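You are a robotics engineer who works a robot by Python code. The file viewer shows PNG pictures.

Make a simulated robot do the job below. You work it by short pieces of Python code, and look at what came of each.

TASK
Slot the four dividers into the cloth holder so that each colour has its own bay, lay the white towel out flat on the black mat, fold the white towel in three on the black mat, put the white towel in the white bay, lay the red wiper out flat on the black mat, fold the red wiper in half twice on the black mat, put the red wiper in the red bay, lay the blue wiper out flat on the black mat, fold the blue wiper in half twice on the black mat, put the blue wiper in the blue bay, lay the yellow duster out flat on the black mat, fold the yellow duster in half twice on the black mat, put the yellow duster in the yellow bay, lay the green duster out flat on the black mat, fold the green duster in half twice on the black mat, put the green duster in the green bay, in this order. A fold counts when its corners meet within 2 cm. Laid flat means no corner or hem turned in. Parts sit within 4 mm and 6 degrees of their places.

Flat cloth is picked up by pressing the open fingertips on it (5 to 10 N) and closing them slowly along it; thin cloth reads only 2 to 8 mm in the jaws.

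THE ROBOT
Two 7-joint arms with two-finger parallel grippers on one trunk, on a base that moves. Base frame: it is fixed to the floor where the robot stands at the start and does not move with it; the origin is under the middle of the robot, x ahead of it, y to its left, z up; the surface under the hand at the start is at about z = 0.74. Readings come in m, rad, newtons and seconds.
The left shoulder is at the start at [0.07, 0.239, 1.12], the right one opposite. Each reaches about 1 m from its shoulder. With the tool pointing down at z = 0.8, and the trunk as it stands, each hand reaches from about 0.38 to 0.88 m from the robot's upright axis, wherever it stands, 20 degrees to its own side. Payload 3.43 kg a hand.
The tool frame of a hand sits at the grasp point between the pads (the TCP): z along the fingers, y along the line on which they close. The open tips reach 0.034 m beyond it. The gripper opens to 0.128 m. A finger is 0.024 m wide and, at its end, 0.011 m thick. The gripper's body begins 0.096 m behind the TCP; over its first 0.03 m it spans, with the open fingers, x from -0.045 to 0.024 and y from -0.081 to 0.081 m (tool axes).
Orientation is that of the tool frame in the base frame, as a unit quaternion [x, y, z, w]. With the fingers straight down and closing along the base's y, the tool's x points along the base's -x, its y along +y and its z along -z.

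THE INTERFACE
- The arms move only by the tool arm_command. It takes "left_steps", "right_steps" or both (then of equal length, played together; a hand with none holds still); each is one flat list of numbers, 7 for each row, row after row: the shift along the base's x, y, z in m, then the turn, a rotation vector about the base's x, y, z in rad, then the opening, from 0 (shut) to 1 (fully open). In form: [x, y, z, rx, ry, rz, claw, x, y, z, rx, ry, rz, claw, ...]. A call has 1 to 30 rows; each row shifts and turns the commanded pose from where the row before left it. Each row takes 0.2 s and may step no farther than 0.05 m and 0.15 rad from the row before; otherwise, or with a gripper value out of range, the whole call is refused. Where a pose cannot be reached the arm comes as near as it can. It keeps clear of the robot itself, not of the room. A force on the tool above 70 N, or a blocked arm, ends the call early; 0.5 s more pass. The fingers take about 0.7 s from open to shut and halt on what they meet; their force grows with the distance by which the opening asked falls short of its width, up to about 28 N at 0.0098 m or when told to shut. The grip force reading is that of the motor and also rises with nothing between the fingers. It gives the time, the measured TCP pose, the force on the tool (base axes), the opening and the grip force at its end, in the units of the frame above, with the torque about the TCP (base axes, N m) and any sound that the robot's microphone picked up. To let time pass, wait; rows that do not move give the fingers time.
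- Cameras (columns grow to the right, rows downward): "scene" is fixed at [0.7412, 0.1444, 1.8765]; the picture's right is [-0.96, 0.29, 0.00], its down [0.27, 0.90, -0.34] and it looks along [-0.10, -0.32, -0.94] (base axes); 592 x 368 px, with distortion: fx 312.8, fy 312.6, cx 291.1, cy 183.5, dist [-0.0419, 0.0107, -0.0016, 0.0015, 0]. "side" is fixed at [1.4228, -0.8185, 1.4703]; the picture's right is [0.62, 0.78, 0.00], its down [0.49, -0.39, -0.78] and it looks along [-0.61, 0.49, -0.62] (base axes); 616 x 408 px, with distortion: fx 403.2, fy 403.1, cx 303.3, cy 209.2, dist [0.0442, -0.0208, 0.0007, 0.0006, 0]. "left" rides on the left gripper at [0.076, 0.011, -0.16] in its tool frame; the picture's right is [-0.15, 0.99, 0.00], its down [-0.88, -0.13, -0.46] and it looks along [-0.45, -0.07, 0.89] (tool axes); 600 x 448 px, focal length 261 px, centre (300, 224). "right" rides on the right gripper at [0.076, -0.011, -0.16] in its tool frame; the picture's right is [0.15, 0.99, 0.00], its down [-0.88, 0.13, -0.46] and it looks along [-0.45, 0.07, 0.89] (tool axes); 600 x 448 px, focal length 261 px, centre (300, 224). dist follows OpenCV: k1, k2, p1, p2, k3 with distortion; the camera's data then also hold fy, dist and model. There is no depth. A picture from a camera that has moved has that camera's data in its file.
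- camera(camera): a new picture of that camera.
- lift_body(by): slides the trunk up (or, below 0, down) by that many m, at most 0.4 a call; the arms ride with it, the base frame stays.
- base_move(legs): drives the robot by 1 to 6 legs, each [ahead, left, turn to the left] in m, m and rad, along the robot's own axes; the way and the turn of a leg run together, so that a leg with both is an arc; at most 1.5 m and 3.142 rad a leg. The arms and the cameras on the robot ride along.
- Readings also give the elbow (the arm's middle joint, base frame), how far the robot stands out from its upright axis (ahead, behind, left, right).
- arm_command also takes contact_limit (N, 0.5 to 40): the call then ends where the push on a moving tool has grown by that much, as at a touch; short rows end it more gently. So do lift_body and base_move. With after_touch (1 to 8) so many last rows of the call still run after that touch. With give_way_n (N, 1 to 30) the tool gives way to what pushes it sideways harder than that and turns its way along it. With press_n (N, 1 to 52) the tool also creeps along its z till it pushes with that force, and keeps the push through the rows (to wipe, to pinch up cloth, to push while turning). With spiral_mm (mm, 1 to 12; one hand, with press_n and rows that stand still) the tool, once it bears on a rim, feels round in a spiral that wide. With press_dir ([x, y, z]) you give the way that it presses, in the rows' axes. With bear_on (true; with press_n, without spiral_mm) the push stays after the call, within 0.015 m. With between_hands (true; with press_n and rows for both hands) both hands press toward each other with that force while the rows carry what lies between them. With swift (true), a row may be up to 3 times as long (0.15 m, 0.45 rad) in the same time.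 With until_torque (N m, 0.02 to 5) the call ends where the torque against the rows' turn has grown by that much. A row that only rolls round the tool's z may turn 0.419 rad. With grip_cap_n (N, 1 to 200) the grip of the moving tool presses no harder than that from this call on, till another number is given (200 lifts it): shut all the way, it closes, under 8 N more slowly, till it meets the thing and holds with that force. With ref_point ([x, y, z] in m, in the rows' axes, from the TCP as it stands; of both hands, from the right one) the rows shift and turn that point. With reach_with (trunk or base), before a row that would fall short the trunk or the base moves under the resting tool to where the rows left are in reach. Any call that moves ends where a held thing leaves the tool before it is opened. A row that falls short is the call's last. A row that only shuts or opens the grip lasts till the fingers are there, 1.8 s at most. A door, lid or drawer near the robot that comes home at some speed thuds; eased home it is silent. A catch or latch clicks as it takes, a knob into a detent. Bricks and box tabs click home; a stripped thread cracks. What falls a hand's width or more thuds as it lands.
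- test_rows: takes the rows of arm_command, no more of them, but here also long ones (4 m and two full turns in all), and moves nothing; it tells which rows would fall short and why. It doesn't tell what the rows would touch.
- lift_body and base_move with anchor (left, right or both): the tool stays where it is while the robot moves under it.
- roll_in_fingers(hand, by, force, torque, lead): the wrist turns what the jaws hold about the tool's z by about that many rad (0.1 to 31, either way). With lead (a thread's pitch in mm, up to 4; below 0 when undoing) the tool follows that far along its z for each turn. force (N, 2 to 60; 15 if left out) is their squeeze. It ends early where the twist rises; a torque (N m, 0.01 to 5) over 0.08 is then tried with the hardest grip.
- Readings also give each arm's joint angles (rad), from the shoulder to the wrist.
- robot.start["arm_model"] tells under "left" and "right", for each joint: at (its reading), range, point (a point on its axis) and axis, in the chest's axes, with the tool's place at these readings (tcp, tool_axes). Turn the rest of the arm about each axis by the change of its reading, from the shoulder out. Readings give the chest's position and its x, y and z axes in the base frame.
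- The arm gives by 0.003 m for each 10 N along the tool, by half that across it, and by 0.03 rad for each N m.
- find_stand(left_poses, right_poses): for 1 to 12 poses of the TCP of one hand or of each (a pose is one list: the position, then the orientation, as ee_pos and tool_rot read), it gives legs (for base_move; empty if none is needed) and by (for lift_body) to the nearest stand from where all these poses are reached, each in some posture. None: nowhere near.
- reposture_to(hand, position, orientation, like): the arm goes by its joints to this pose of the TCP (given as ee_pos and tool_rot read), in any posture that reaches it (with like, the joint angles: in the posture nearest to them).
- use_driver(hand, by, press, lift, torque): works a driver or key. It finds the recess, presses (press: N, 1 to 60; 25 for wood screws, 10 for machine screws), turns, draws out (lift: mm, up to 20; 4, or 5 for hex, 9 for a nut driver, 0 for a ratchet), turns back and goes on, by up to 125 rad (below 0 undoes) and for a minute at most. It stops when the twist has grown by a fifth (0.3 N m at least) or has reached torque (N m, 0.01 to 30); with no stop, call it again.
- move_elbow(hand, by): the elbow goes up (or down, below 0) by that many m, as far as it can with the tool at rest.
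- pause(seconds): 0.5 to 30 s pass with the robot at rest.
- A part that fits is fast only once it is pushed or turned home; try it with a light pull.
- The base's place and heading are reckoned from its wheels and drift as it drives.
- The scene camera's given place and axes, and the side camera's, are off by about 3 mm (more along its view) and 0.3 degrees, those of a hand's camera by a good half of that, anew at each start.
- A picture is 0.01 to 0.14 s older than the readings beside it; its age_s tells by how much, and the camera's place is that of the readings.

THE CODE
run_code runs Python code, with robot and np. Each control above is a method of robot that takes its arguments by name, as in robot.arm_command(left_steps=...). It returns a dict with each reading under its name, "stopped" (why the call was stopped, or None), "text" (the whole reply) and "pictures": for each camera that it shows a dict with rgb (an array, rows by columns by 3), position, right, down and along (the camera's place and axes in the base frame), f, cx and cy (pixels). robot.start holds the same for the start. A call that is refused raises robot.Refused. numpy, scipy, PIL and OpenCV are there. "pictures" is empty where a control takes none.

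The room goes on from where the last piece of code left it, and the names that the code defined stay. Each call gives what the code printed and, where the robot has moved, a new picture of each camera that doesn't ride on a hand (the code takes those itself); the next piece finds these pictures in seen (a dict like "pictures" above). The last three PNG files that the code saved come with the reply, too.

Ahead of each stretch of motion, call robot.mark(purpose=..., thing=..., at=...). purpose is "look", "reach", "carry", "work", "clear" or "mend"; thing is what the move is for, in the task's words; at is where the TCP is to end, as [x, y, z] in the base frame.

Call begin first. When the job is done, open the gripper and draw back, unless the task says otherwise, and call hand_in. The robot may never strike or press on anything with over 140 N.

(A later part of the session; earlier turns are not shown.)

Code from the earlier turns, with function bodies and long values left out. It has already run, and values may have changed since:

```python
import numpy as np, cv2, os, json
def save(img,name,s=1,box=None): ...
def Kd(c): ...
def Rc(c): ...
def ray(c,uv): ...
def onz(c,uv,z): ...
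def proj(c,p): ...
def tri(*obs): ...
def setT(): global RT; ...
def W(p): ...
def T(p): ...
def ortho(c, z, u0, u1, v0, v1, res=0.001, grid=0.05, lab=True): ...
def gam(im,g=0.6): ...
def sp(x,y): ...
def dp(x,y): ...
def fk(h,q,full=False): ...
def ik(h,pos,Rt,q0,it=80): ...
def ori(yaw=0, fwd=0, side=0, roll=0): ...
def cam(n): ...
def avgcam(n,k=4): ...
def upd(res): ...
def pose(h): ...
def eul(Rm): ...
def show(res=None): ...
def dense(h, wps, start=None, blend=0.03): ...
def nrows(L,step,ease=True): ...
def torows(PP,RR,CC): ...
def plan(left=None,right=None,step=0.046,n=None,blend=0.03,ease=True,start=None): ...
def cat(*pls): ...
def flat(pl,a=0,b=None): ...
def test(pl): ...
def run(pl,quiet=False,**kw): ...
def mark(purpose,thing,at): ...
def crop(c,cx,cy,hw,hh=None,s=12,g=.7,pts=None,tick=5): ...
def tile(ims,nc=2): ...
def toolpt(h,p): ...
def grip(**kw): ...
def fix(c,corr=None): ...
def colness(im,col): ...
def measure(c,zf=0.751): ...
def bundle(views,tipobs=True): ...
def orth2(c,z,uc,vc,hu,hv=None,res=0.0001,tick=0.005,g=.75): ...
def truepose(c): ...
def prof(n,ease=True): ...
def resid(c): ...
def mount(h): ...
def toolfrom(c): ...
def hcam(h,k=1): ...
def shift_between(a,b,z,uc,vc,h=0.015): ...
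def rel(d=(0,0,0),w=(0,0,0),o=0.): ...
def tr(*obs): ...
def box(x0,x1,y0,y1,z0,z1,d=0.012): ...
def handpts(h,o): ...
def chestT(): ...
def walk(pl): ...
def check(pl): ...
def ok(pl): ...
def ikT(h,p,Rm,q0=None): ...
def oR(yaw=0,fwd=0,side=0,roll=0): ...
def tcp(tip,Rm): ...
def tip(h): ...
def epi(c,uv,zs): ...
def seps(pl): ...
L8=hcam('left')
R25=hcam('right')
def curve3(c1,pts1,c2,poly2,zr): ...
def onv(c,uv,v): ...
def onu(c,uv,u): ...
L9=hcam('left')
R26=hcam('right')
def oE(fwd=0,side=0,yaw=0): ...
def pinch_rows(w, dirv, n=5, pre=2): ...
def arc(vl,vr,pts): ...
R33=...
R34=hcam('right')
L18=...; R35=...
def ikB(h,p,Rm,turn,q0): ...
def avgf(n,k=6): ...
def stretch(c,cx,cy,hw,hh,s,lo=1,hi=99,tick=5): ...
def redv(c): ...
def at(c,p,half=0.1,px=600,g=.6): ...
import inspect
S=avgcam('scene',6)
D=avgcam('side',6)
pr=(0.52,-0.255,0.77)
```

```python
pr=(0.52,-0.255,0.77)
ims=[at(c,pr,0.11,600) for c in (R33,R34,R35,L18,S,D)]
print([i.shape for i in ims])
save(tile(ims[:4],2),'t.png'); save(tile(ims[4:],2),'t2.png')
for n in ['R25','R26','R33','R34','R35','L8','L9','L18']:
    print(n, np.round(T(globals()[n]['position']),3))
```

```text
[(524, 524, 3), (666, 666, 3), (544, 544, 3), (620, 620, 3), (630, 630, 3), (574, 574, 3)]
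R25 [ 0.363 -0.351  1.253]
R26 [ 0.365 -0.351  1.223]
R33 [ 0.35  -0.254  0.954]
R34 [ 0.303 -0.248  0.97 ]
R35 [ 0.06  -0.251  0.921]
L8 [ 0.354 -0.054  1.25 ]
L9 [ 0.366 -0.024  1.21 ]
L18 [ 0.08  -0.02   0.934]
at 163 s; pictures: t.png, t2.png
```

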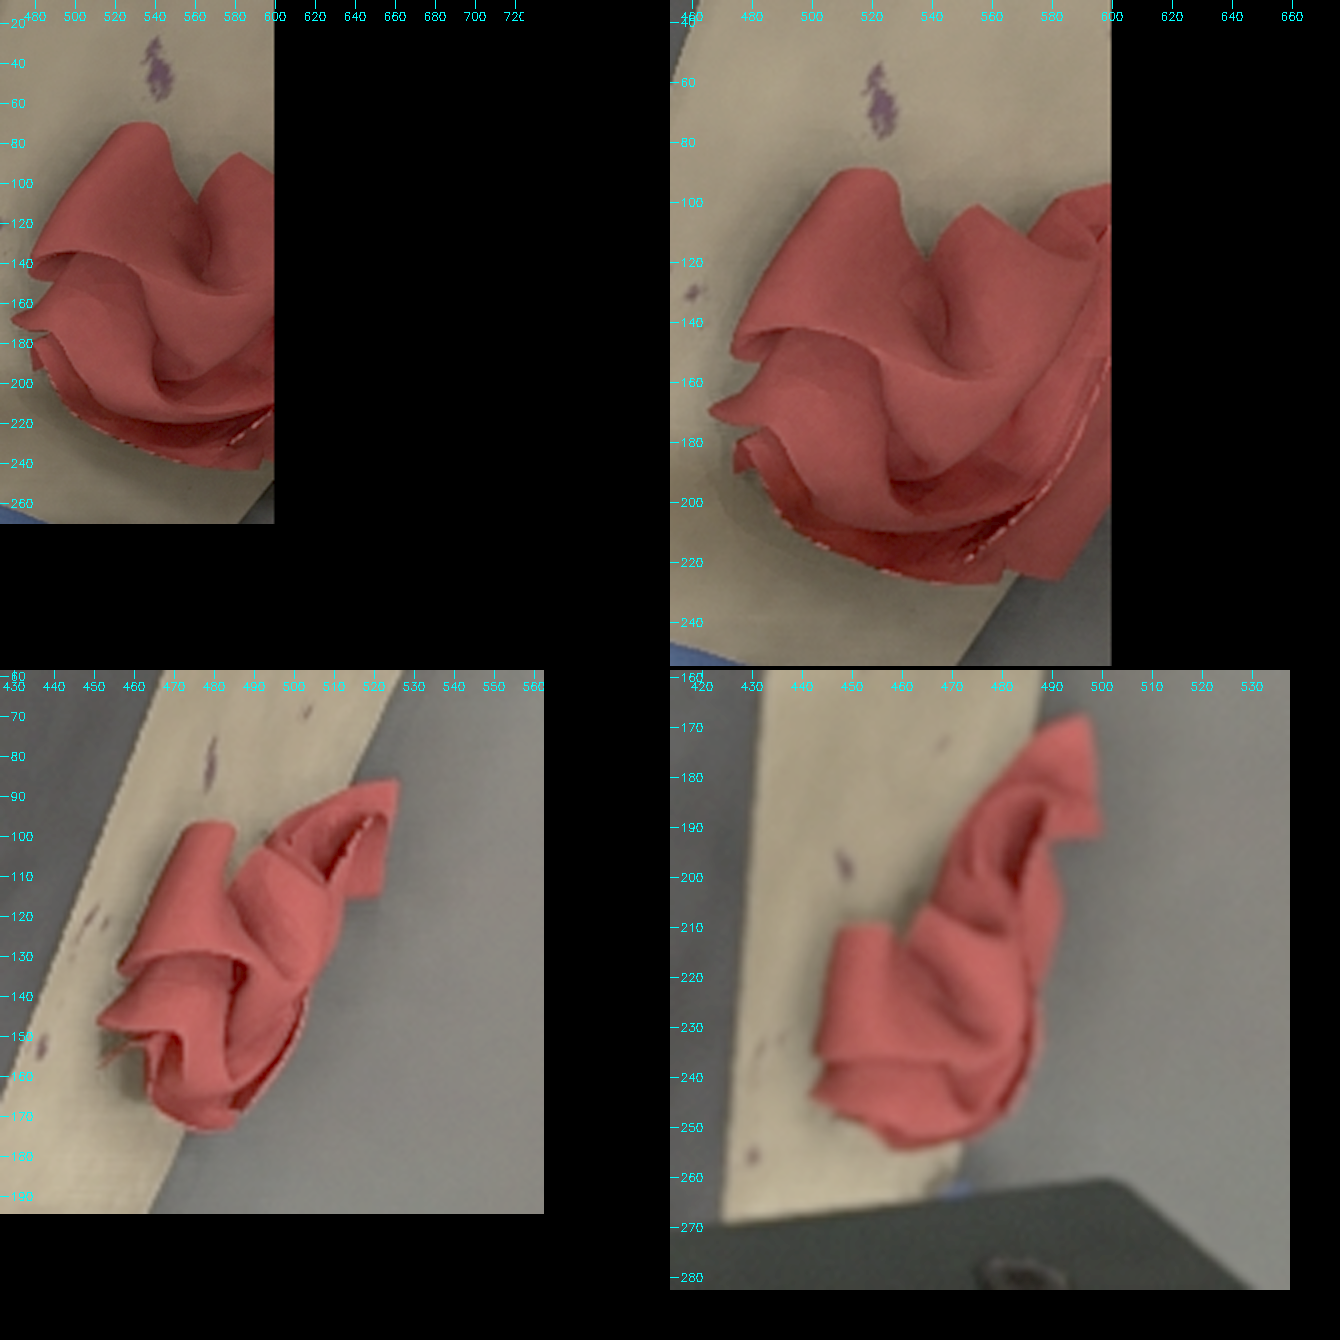

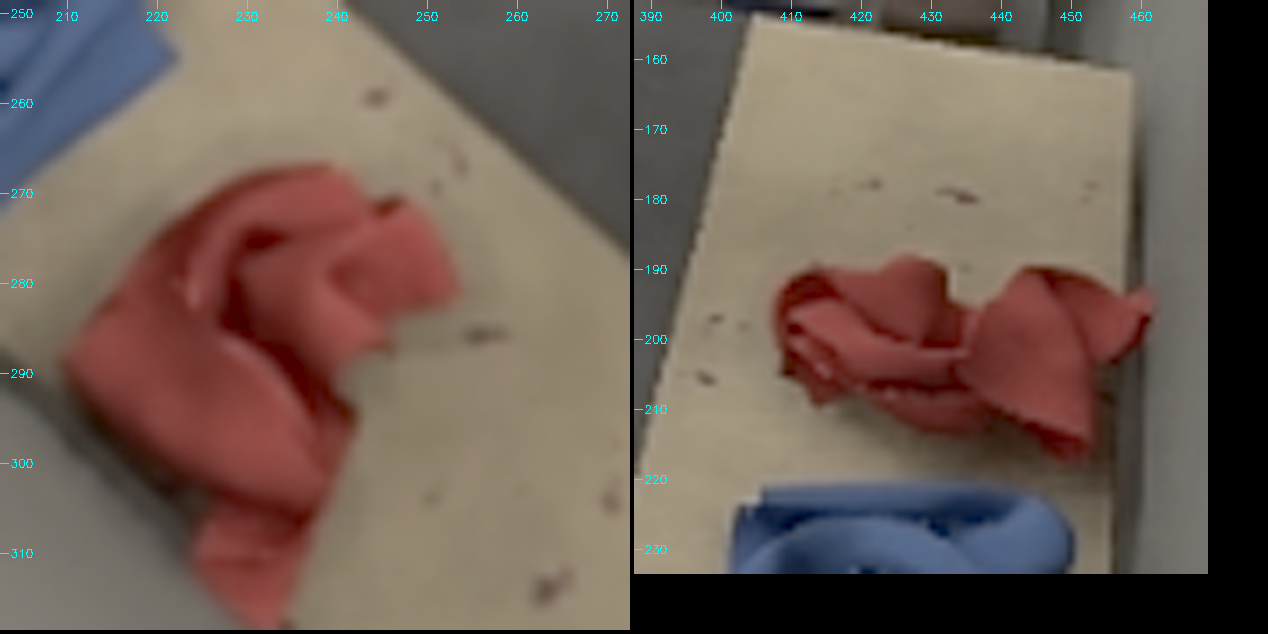

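```python
print('a',tr((R33,(479,194)),(R34,(474.5,190)),(R35,(451,158))))
print('a+side',tr((R33,(479,194)),(R34,(474.5,190)),(R35,(451,158)),(D,(414,209))))
print('b',tr((R33,(468,168)),(R34,(465,169.5)),(R35,(451,147))))
print('c1',tr((R35,(526,86)),(L18,(497,167)),(S,(232,319))))
print('c2',tr((R35,(522,115)),(L18,(499,192)),(S,(224,311))))
print('d',tr((R34,(583,226)),(S,(210,288)),(D,(451,217))))
ims=[at(c,pr,0.11,600) for c in (R25,R26,L8,L9)]
save(tile(ims,2),'t.png')
save(tile([crop(R33,490,175,30,s=14),crop(R34,485,175,30,s=14),crop(R35,465,155,20,s=21),crop(D,415,202,14,s=30)],2),'t2.png')
```

```text
a (array([ 0.4865, -0.3065,  0.7435]), [1.23, 0.48, 0.56])
a+side (array([ 0.486 , -0.3064,  0.744 ]), [1.12, 0.62, 0.58, 0.06])
b (array([ 0.4683, -0.289 ,  0.7447]), [0.33, 0.05, 0.21])
c1 (array([ 0.616 , -0.1938,  0.7523]), [3.16, 1.55, 1.82])
c2 (array([ 0.6122, -0.2338,  0.7657]), [3.1, 1.97, 0.67])
d (array([ 0.5903, -0.324 ,  0.7591]), [7.54, 0.48, 2.25])
at 163 s; pictures: t.png, t2.png
```

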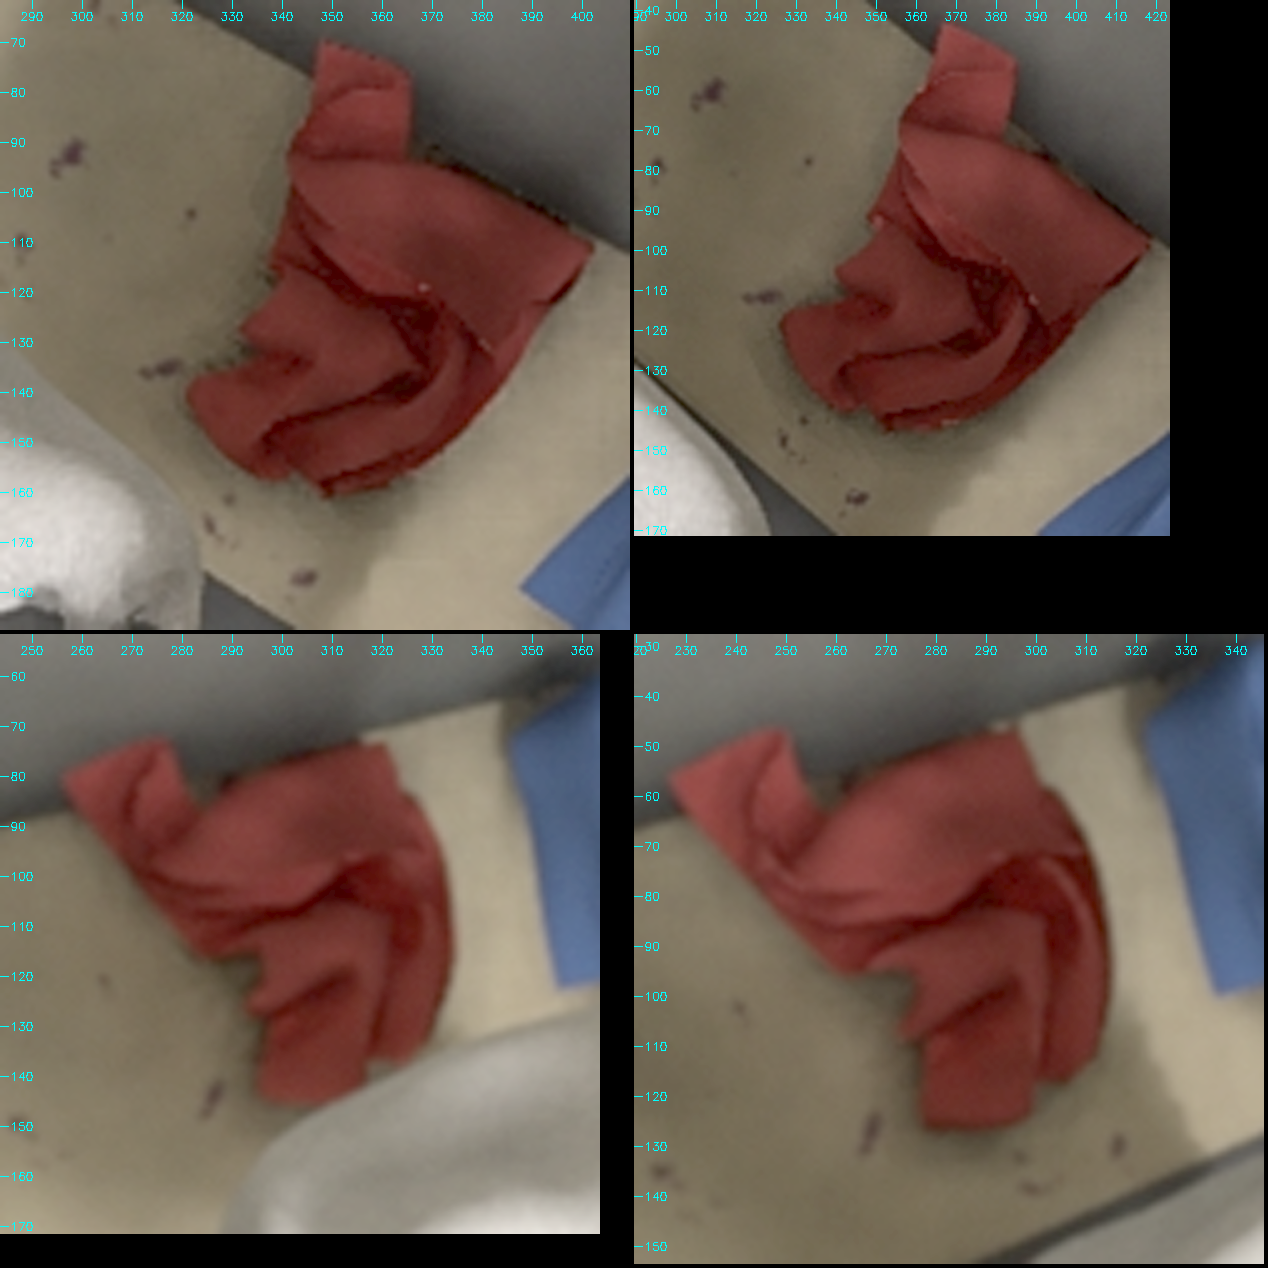

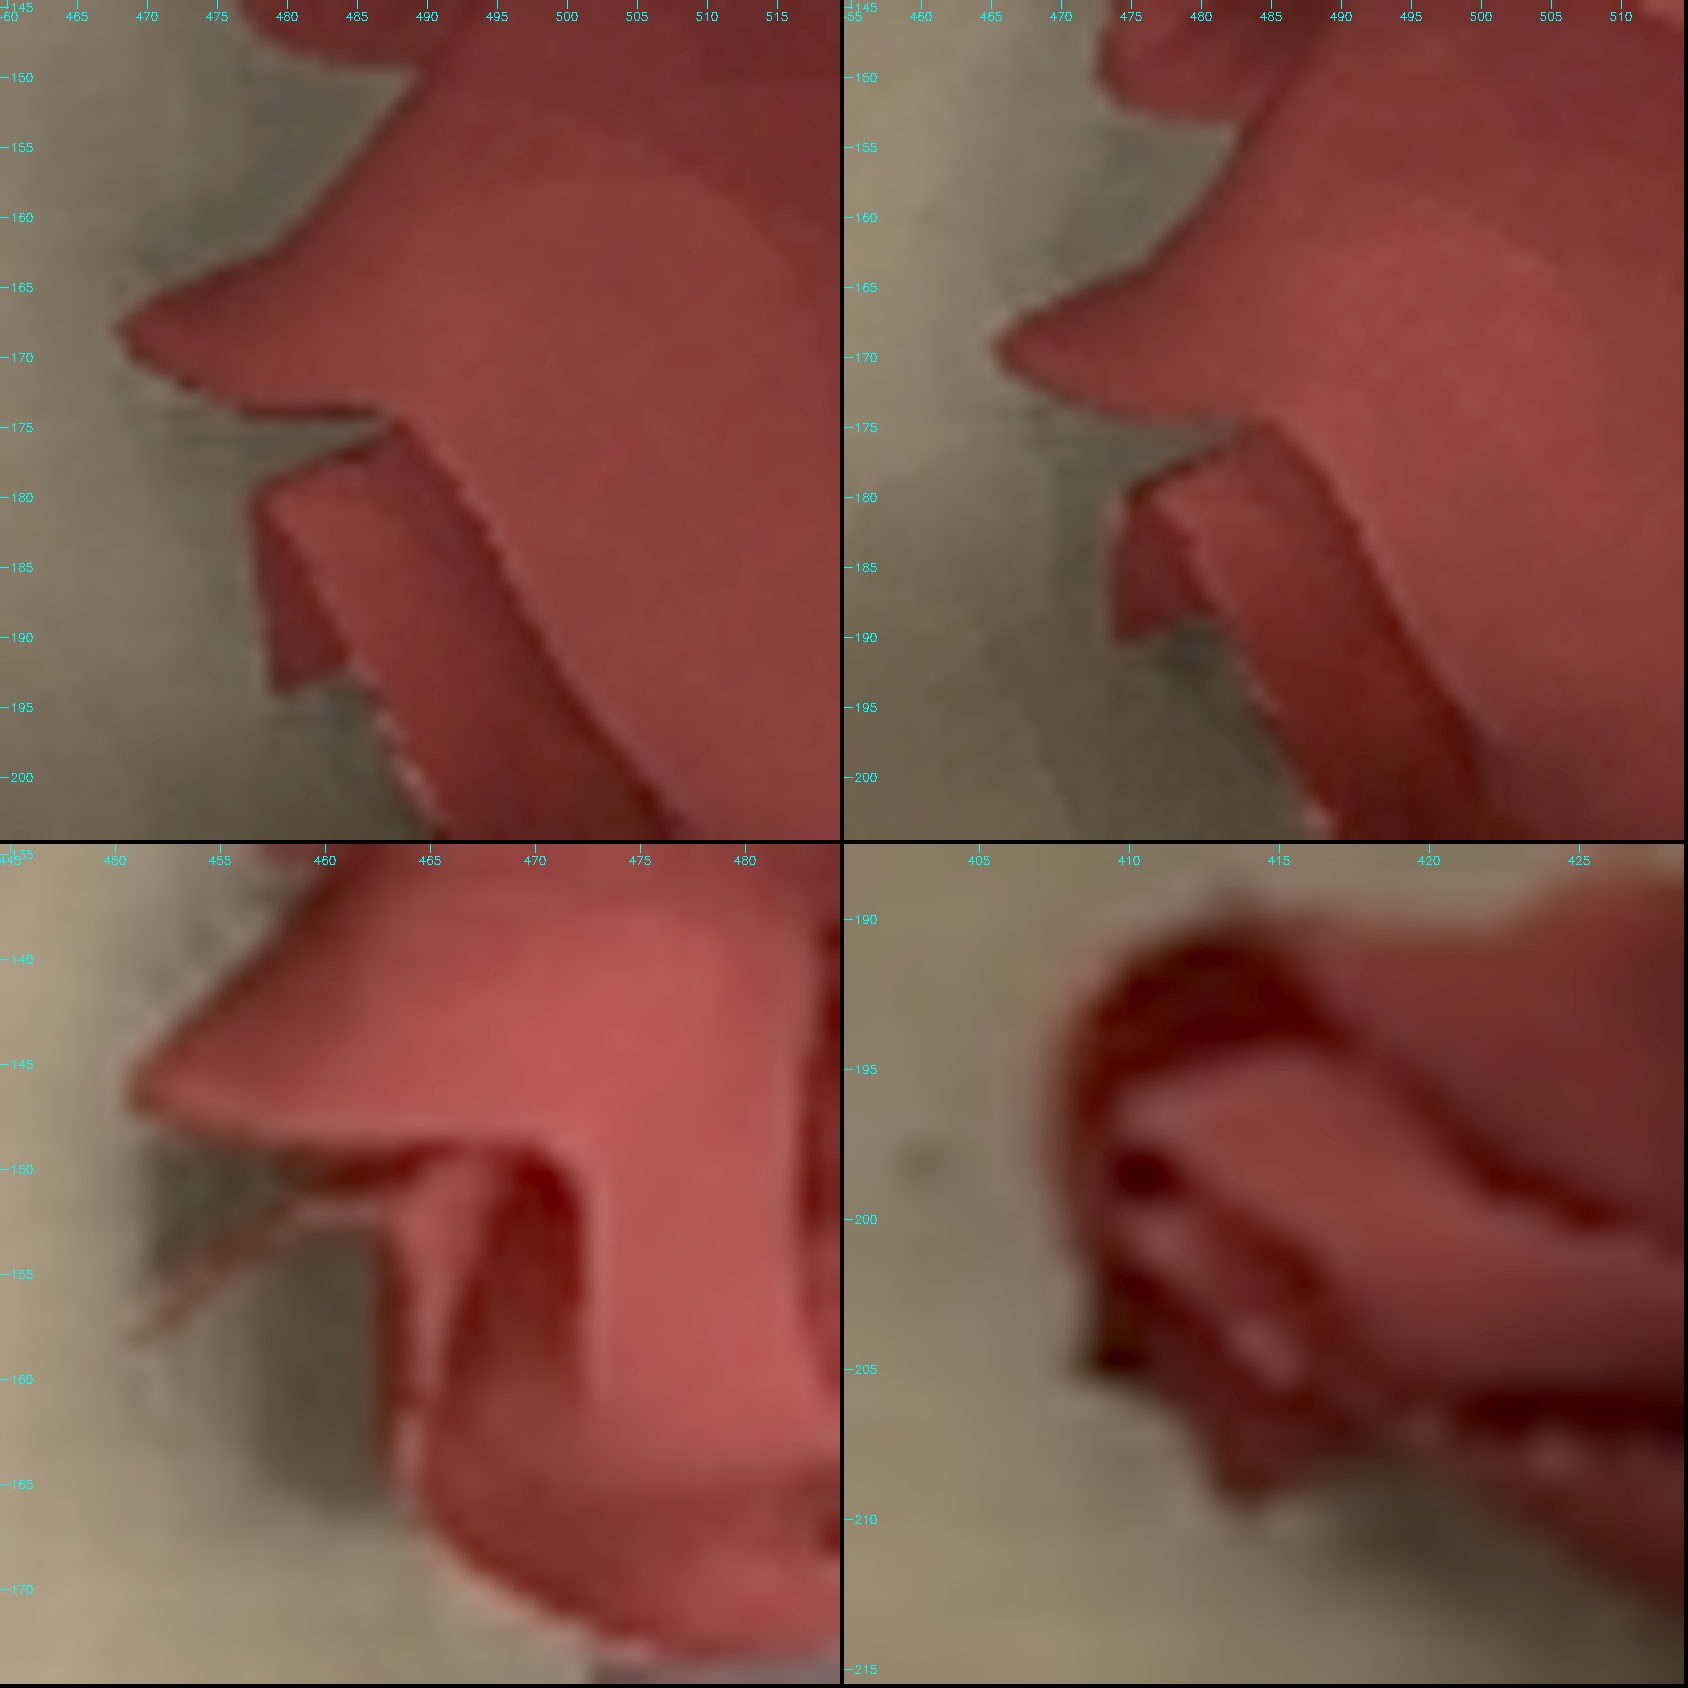

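```python
print('e',tr((R33,(576,231)),(R34,(552,220)),(R25,(383,134)),(R26,(396,117))))
print('e+D',tr((R34,(552,220)),(R25,(383,134)),(D,(435,204))))
print('d',tr((R25,(403,111)),(R26,(418,99)),(S,(210,288)),(D,(451,217))))
save(tile([crop(R34,565,200,35,s=12),crop(R26,392,108,30,s=14),crop(R35,490,155,24,s=17),crop(D,440,204,17,s=24)],2),'t2.png')
for h,tp,Rm in [('left',(0.54,-0.31,0.77),oR(0,25,-10)),('left',(0.54,-0.31,0.77),oE(25,-10)),('right',(0.486,-0.306,0.745),oR(0,20,15)),('right',(0.486,-0.306,0.745),oE(20,15)),('right',(0.54,-0.31,0.77),oR(0,30,15))]:
    print(h,ikT(h,tcp(tp,Rm),Rm))
```

```text
e (array([ 0.5407, -0.3157,  0.7754]), [4.23, 2.47, 2.81, 1.25])
e+D (array([ 0.5366, -0.316 ,  0.7804]), [3.26, 2.04, 0.59])
d (array([ 0.5915, -0.324 ,  0.7578]), [2.55, 1.93, 0.23, 2.41])
left (array([ 1.61,  0.37, -1.98,  1.22,  1.38, -0.87, -1.93]), 0.0)
left (array([ 1.6 ,  0.38, -1.95,  1.22,  1.36, -0.89, -0.36]), 0.0)
right (array([ 1.33, -0.02, -1.45,  0.88, -1.82,  1.08,  0.59]), 0.0)
right (array([ 1.34, -0.02, -1.49,  0.88, -1.79,  1.06, -0.98]), 0.0)
right (array([ 1.34, -0.05, -1.43,  0.8 , -1.9 ,  0.94,  0.53]), 0.0001)
at 163 s; pictures: t2.png
```

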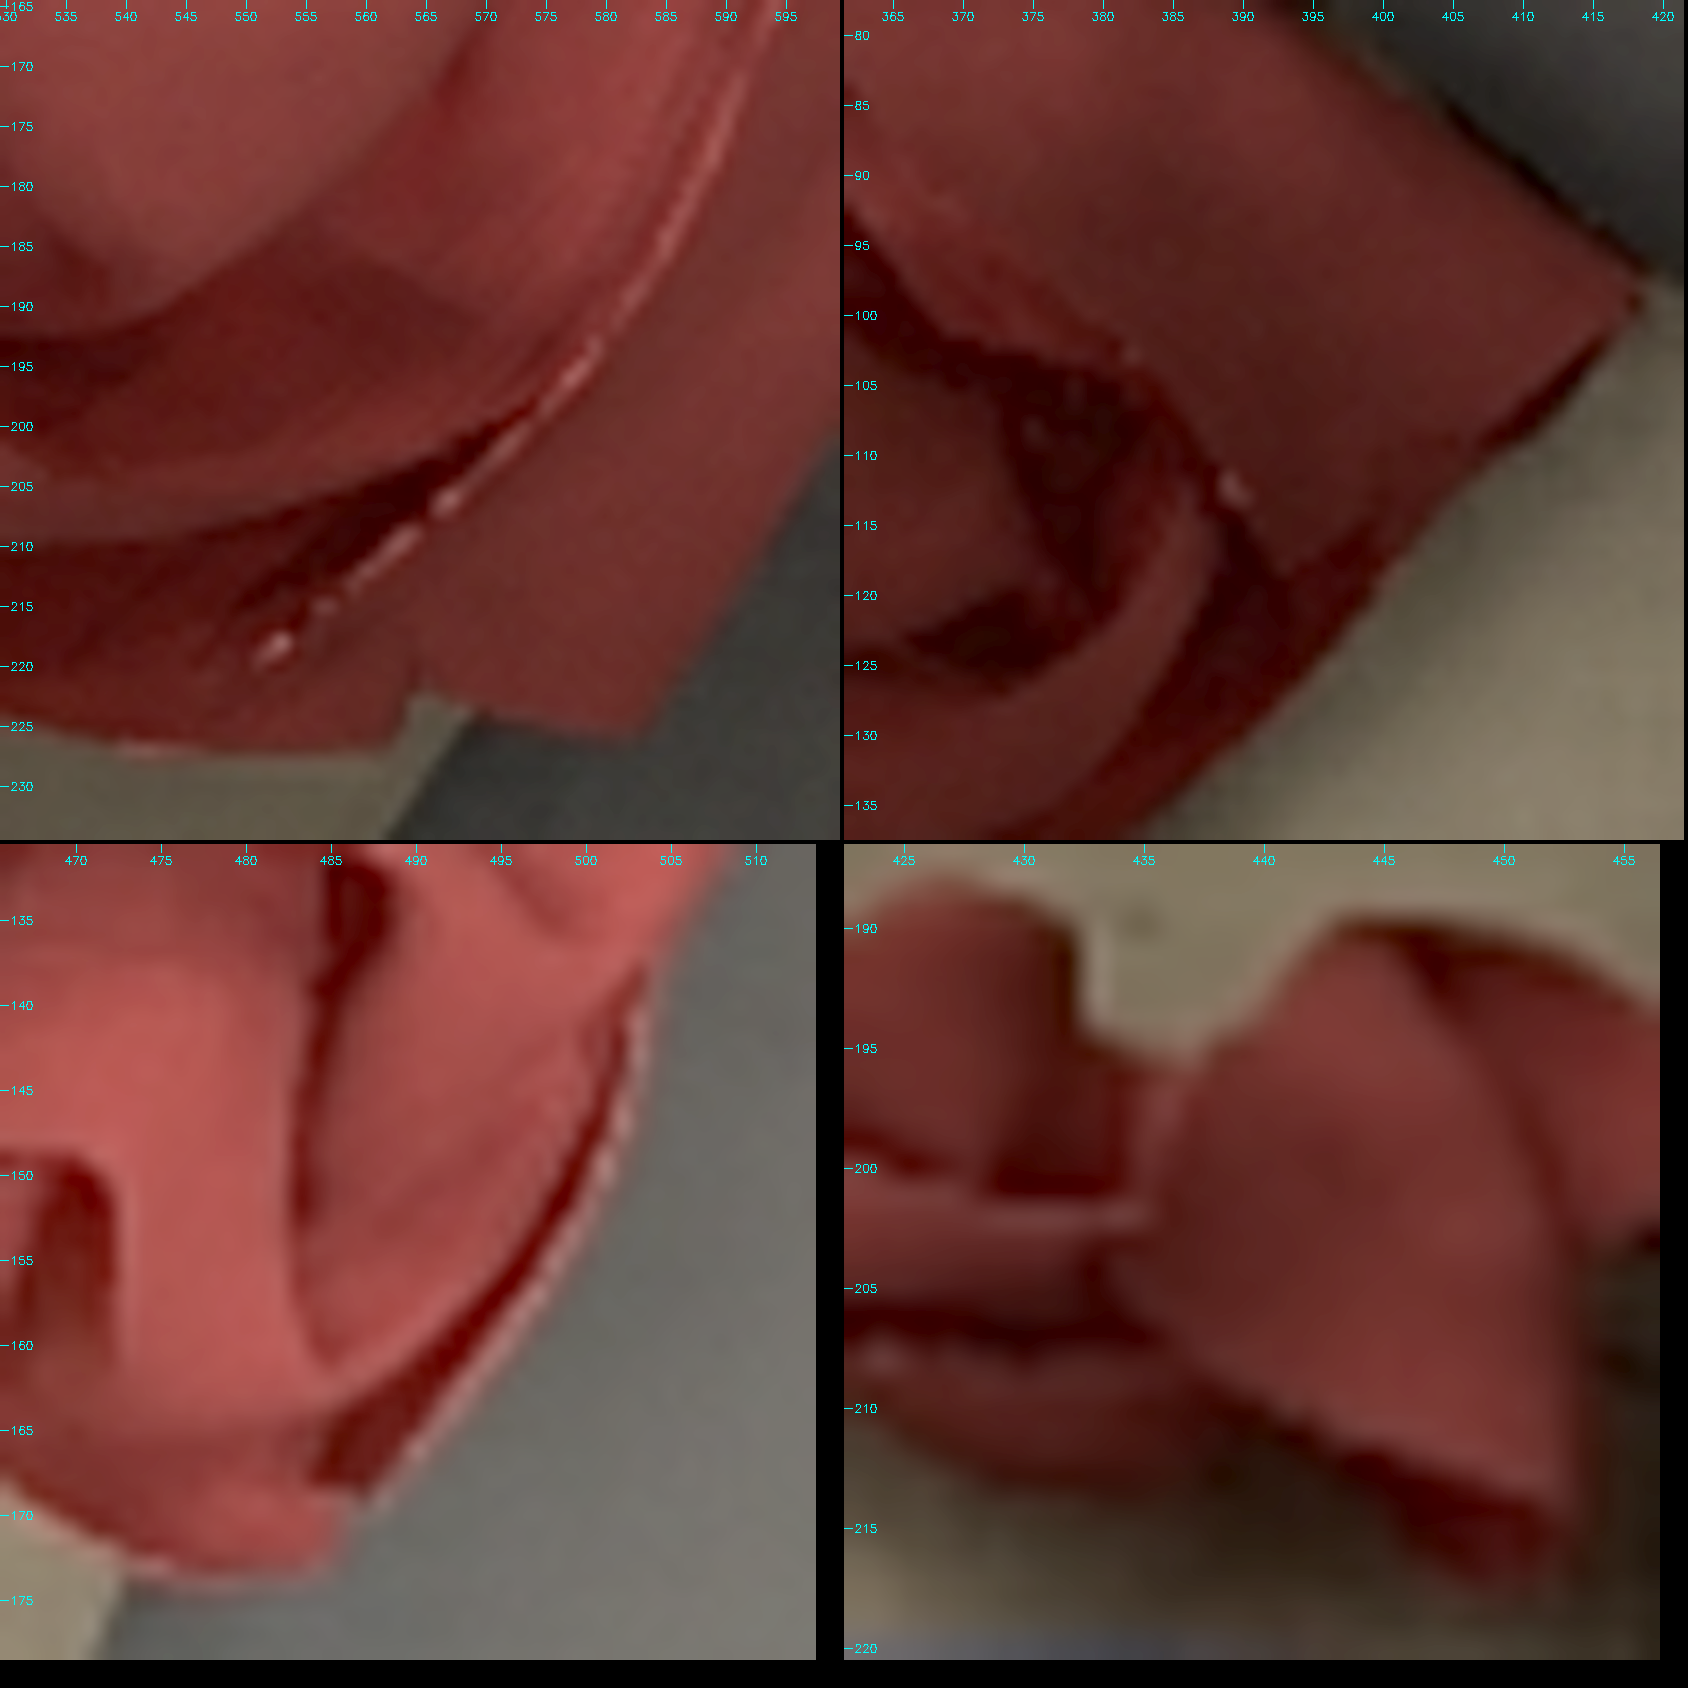

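```python
MOUNT={'left':(np.array([.076,.011,-.16]),np.array([[-.15,.99,0],[-.88,-.13,-.46],[-.45,-.07,.89]])),
       'right':(np.array([.076,-.011,-.16]),np.array([[.15,.99,0],[-.88,.13,-.46],[-.45,.07,.89]]))}
def vpx(h,p,Rm,pts):
    o,M=MOUNT[h]; c=np.array(p)+Rm@o; A=M@Rm.T; q=(np.atleast_2d(pts)-c)@A.T
    return np.round(c,3),np.round(np.c_[300+261*q[:,0]/q[:,2],224+261*q[:,1]/q[:,2]]).tolist()
pts=[(0.537,-0.314,0.778),(0.486,-0.306,0.744),(0.612,-0.234,0.766)]
Rl=ori(25,30,-10,-90); Rr=ori(0,15,25,-150)
pl_=tcp((0.475,-0.30,0.865),Rl); pr_=tcp((0.44,-0.46,0.86),Rr)
print(vpx('left',pl_,Rl,pts)); print(vpx('right',pr_,Rr,pts))
pl=plan(left=[((0.25,-0.42,0.92),ori(10,12,-8,-135),0.02),(pl_,Rl,0.03)],right=[((0.27,-0.66,0.92),ori(0,8,16,-168),0.04),(pr_,Rr,0.032)],blend=0.1)
ok(pl); print(seps(pl))
print(ikT('left',pl_,Rl),ikT('right',pr_,Rr))
```

```text
(array([ 0.357, -0.235,  1.025]), [[303.0, 181.0], [253.0, 162.0], [361.0, 120.0]])
(array([ 0.448, -0.499,  1.065]), [[279.0, 55.0], [254.0, 99.0], [277.0, -31.0]])
hands apart (0.073, 17) max u {'left': 0.503, 'right': 0.483} body z {'left': 0.93, 'right': 0.936} finger z {'left': 0.848, 'right': 0.848}
rows 17 | every row is in reach
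[0.239 0.239 0.239 0.239 0.239 0.24  0.24  0.24  0.237 0.231 0.222 0.212 0.202 0.192 0.183 0.173 0.167 0.164]
(array([ 1.81,  0.35, -2.01,  1.55,  1.23, -1.22,  0.38]), 0.0) (array([ 1.42,  0.35, -1.32,  1.11, -1.5 ,  1.27, -0.13]), 0.0)
at 163 s; pictures: scene, side
```

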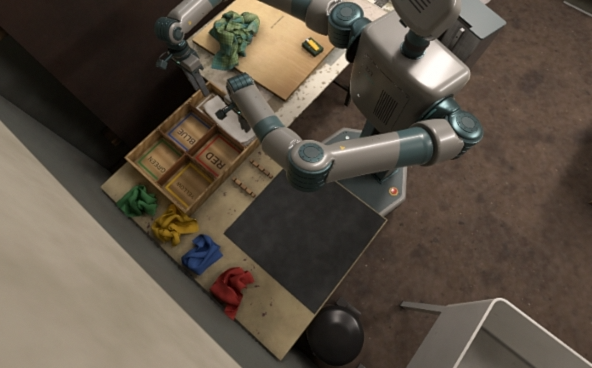

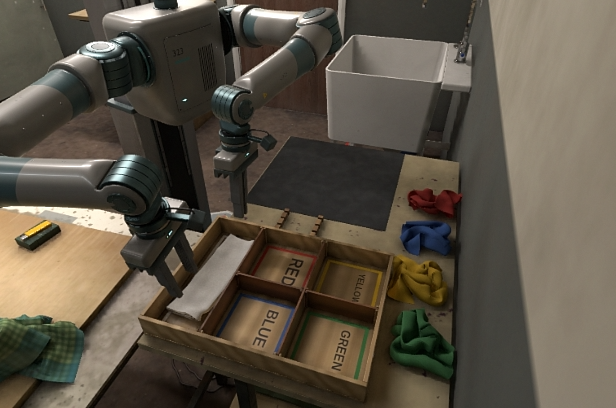

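```python
Rl=ori(22,30,-14,-90); Rr=ori(0,15,27,-155)
pl_=tcp((0.475,-0.305,0.855),Rl); pr_=tcp((0.45,-0.44,0.85),Rr)
pl=plan(left=[((0.25,-0.42,0.92),ori(10,12,-8,-135),0.02),(pl_,Rl,0.03)],right=[((0.27,-0.66,0.92),ori(0,8,16,-168),0.04),(pr_,Rr,0.032)],blend=0.1)
if ok(pl):
    mark('reach','red wiper',pl_); run(pl)
    L28=hcam('left',3); R47=hcam('right',3)
    save(tile([at(L28,(0.53,-0.28,0.77),0.1,900),at(R47,(0.53,-0.28,0.77),0.1,900)],2),'t.png')
    save(R47['rgb'],'r.png',2)
```

```text
hands apart (0.076, 16) max u {'left': 0.502, 'right': 0.497} body z {'left': 0.916, 'right': 0.919} finger z {'left': 0.837, 'right': 0.836}
rows 16 | every row is in reach
t 167.4 stopped None
left [ 0.4558 -0.3034  0.8828] ZYX [-75.19 -12.06  30.84] F [-0.2 -0.2  0.1] M [-0.01 -0.05  0.01] open 0.0287 gf 0.1 q [ 1.8   0.4  -2.01  1.63  1.14 -1.14  0.39]
right [ 0.4417 -0.4549  0.8788] ZYX [-155.67   25.04  -18.66] F [-1.2  0.5 -0.6] M [-0.01 -0.04 -0.03] open 0.0322 gf 0.0 q [ 1.4   0.32 -1.3   1.09 -1.5   1.24 -0.05]
  >> left joints allow a turn about the tool's z of: [3.491, -4.014]
  >> right joints allow a turn about the tool's z of: [3.142, -2.793]
at 167 s; pictures: scene, side, t.png, r.png
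```

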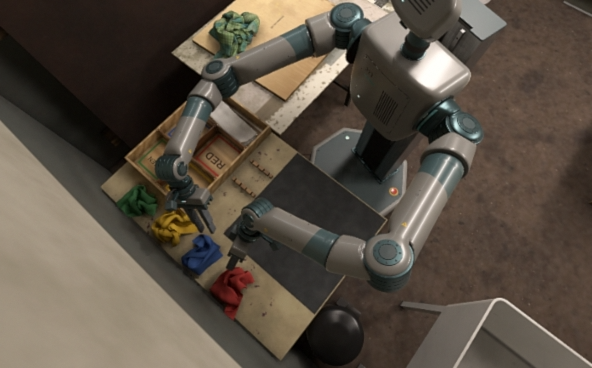

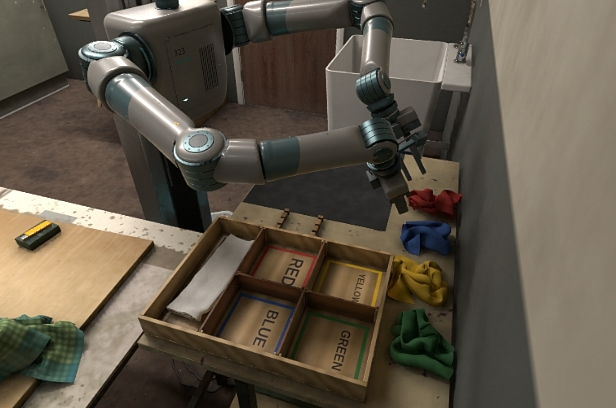

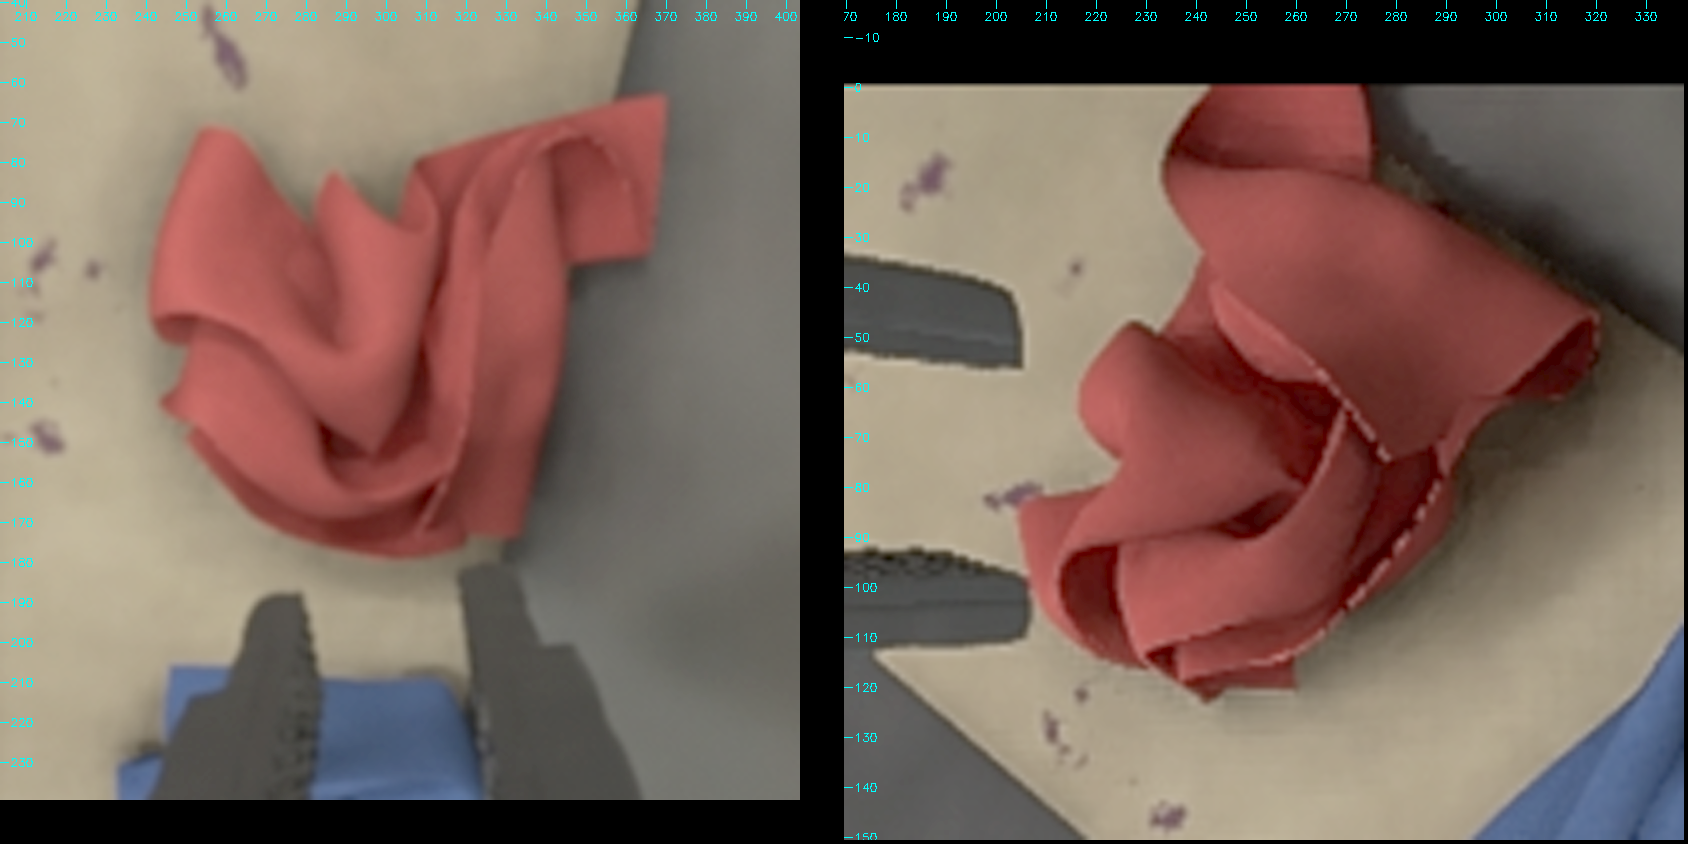

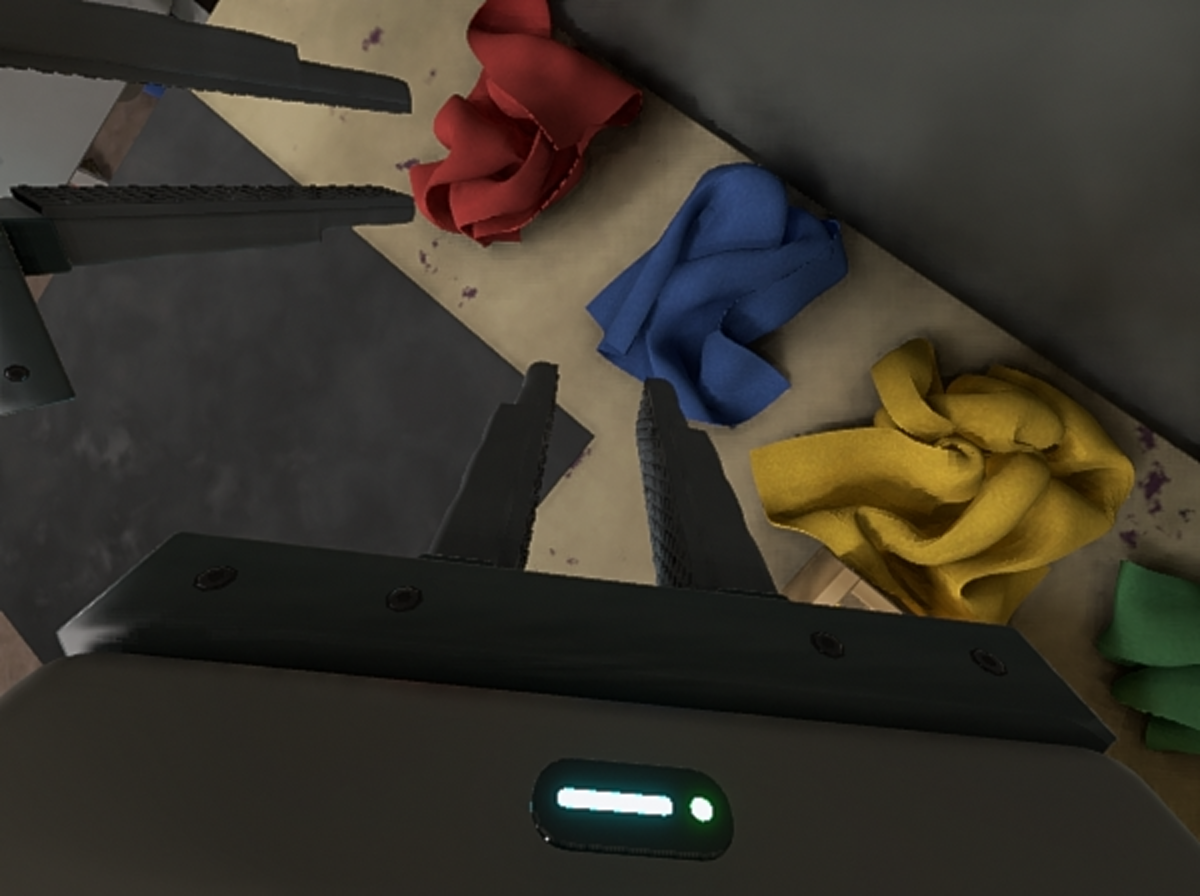

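```python
print('e',tr((R47,(279,75)),(L28,(308,174)),(R34,(551,219.5))))
print('e',tr((R47,(279,75)),(L28,(308,174))))
print('a',tr((R47,(260,120)),(R34,(474.5,190)),(R33,(479,194))))
print('d',tr((R47,(319,45)),(L28,(334,173)),(R34,(583,226))))
save(tile([crop(R47,280,70,35,s=12,g=.55),crop(L28,305,155,35,s=12,g=.6)],2),'t.png')
save(tile([orth2(c,0.778,0.545,-0.295,0.05,res=0.00012,tick=0.01,g=.55) for c in (R47,L28)],2),'t2.png')
```

```text
e (array([ 0.5374, -0.315 ,  0.7782]), [1.1, 0.64, 1.89])
e (array([ 0.537 , -0.3157,  0.7784]), [0.55, 0.46])
a (array([ 0.489 , -0.3078,  0.7403]), [0.06, 0.9, 1.06])
d (array([ 0.5936, -0.3224,  0.7612]), [0.61, 0.22, 1.3])
at 167 s; pictures: t.png, t2.png
```

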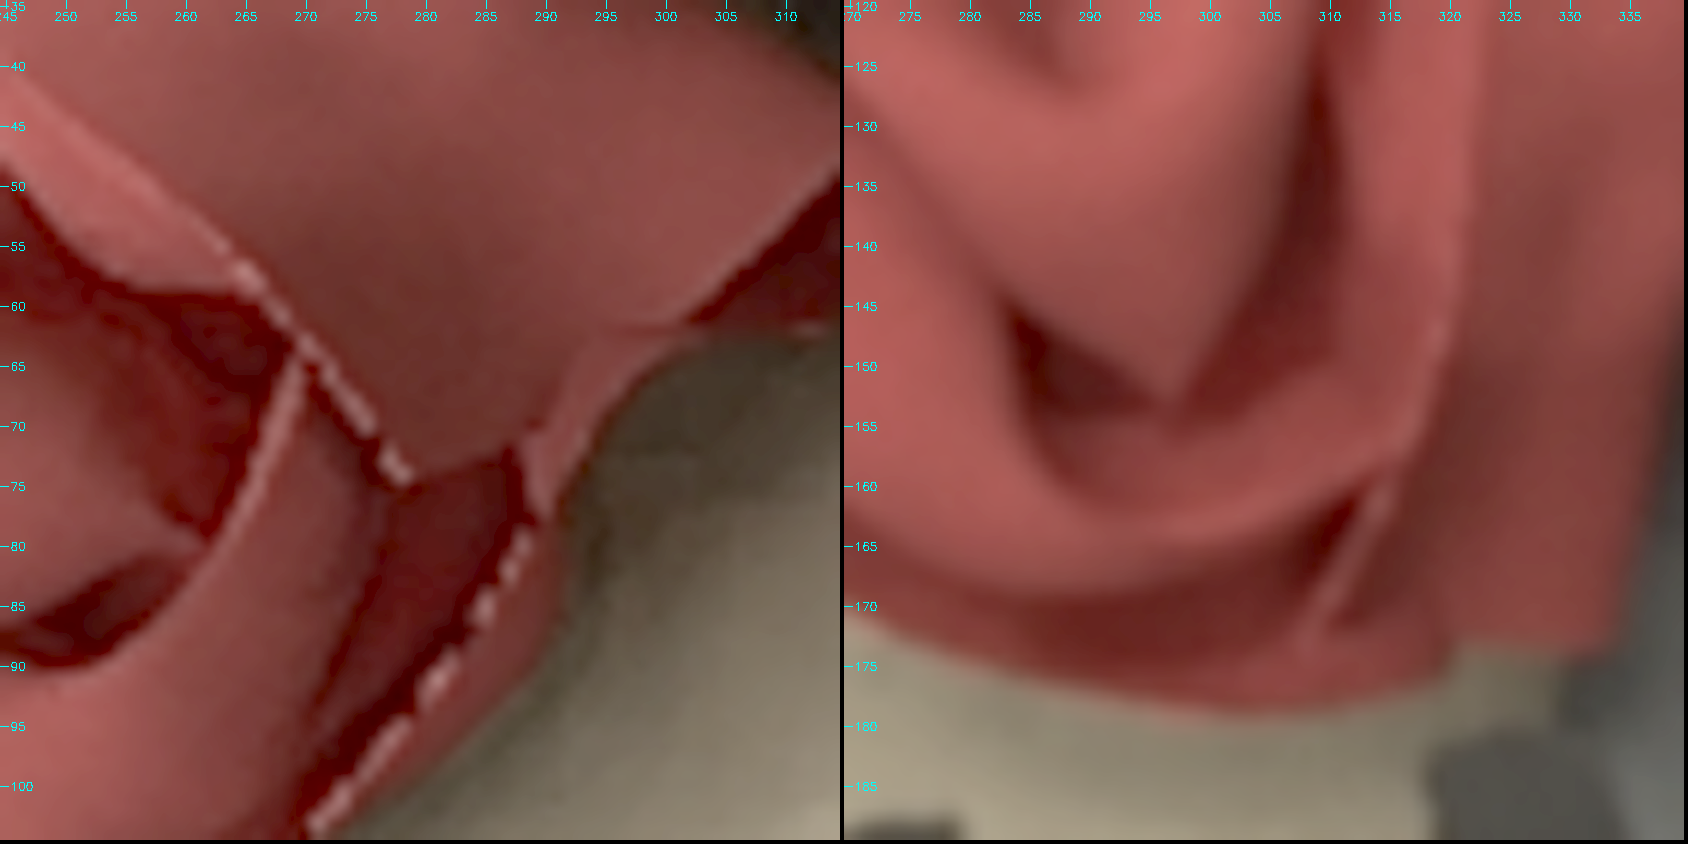

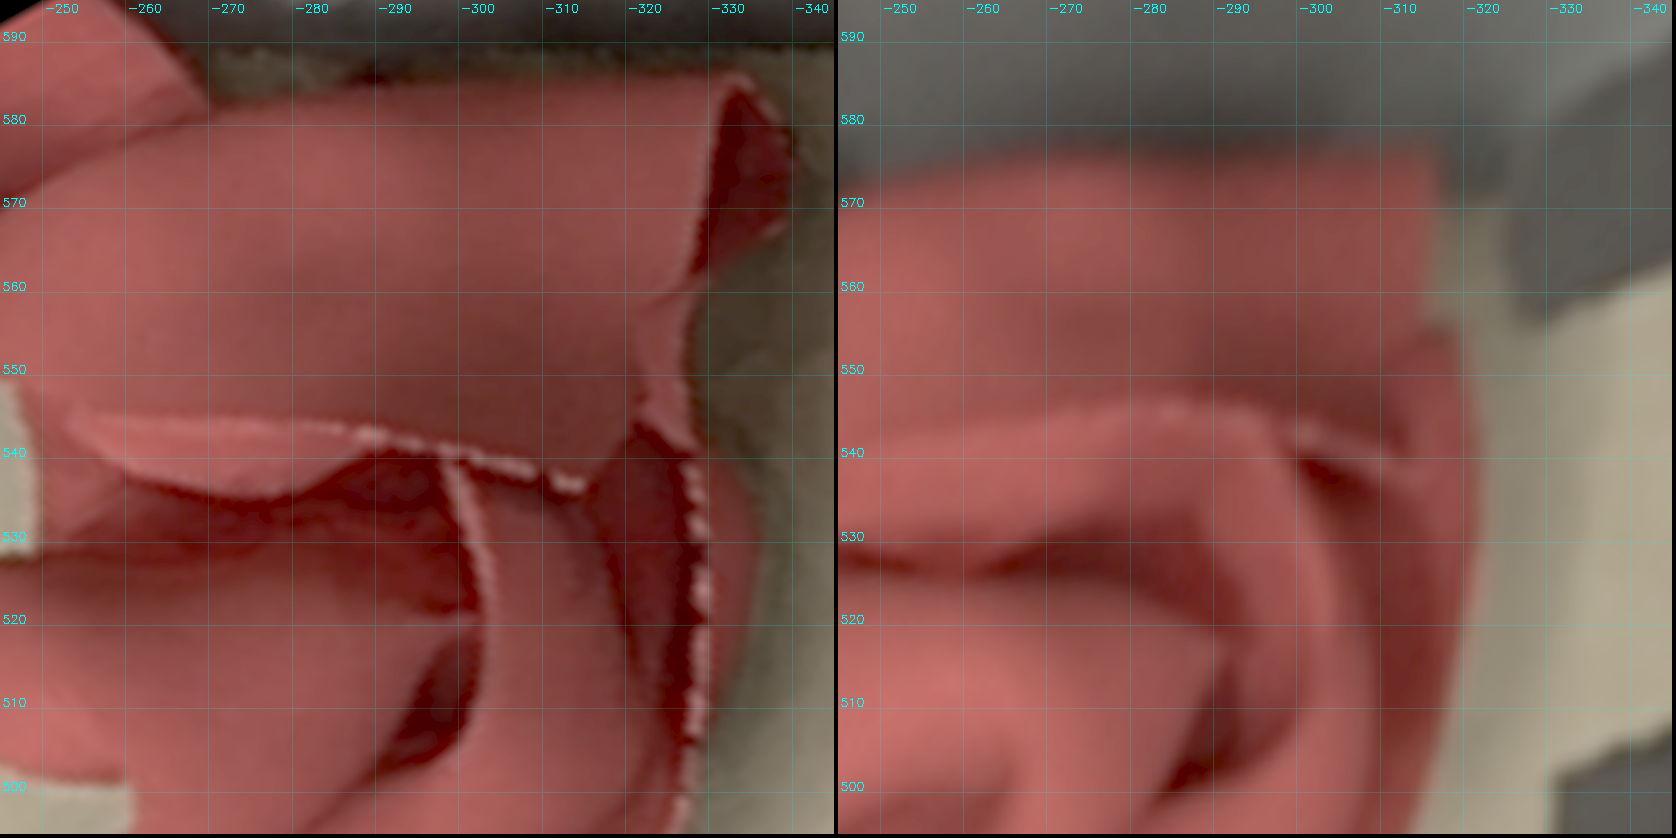

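```python
e=np.array([0.537,-0.3153,0.7783])
Rg=ori(33,42,0,-90); a_=Rg[:,2]; n_=Rg[:,1]*np.sign(Rg[2,1]); x_=Rg[:,0]
print(a_,n_,x_)
tipg=e+0.015*a_+0.005*n_-0.0015*x_
Rr=ori(0,8,42,-135); pr_=tcp((0.43,-0.50,0.87),Rr)
pre=tcp(tipg-0.032*a_,Rg)
pl=plan(left=[(tcp(tipg-0.06*a_+np.array([0,0.008,0.012]),Rg),ori(30,39,-3,-90),0.024),(pre,Rg,0.022)],right=[(pr_,Rr,0.04)],blend=0.03,step=0.03)
print(vpx('right',pr_,Rr,[e]))
if ok(pl):
    mark('reach','red wiper',tcp(tipg,Rg)); run(pl)
    L29=hcam('left',3); R48=hcam('right',3)
    save(tile([at(L29,e,0.05,900),at(R48,e,0.06,900)],2),'t.png')
    print(tip('left'), tipg-0.032*a_)
```

```text
[ 0.5612  0.3644 -0.7431] [0.6233 0.4047 0.6691] [-0.5446  0.8387 -0.    ]
(array([ 0.45 , -0.584,  1.06 ]), [[327.0, 61.0]])
hands apart (0.02, 6) max u {'left': 0.554, 'right': 0.499} body z {'left': 0.835, 'right': 0.909} finger z {'left': 0.777, 'right': 0.836}
rows 6 | every row is in reach
t 170.2 stopped None
left [ 0.5127 -0.3326  0.8209] ZYX [-56.75  -0.32  41.93] F [-0.3  0.8  0.2] M [ 0.02  0.03 -0.01] open 0.0231 gf 0.1 q [ 1.63  0.03 -2.11  1.04  1.17 -1.37  0.43]
right [ 0.4272 -0.5225  0.8952] ZYX [-140.36   34.63  -26.62] F [-0.1  0.3 -0.8] M [-0.01  0.01  0.  ] open 0.0394 gf 0.1 q [ 1.36  0.35 -1.14  0.82 -1.25  1.45 -0.7 ]
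  >> left joints allow a turn about the tool's z of: [3.316, -3.491]
  >> right joints allow a turn about the tool's z of: [3.84, -2.269]
[ 0.5317 -0.3203  0.7956] [ 0.5314 -0.3207  0.7943]
at 170 s; pictures: scene, side, t.png
```

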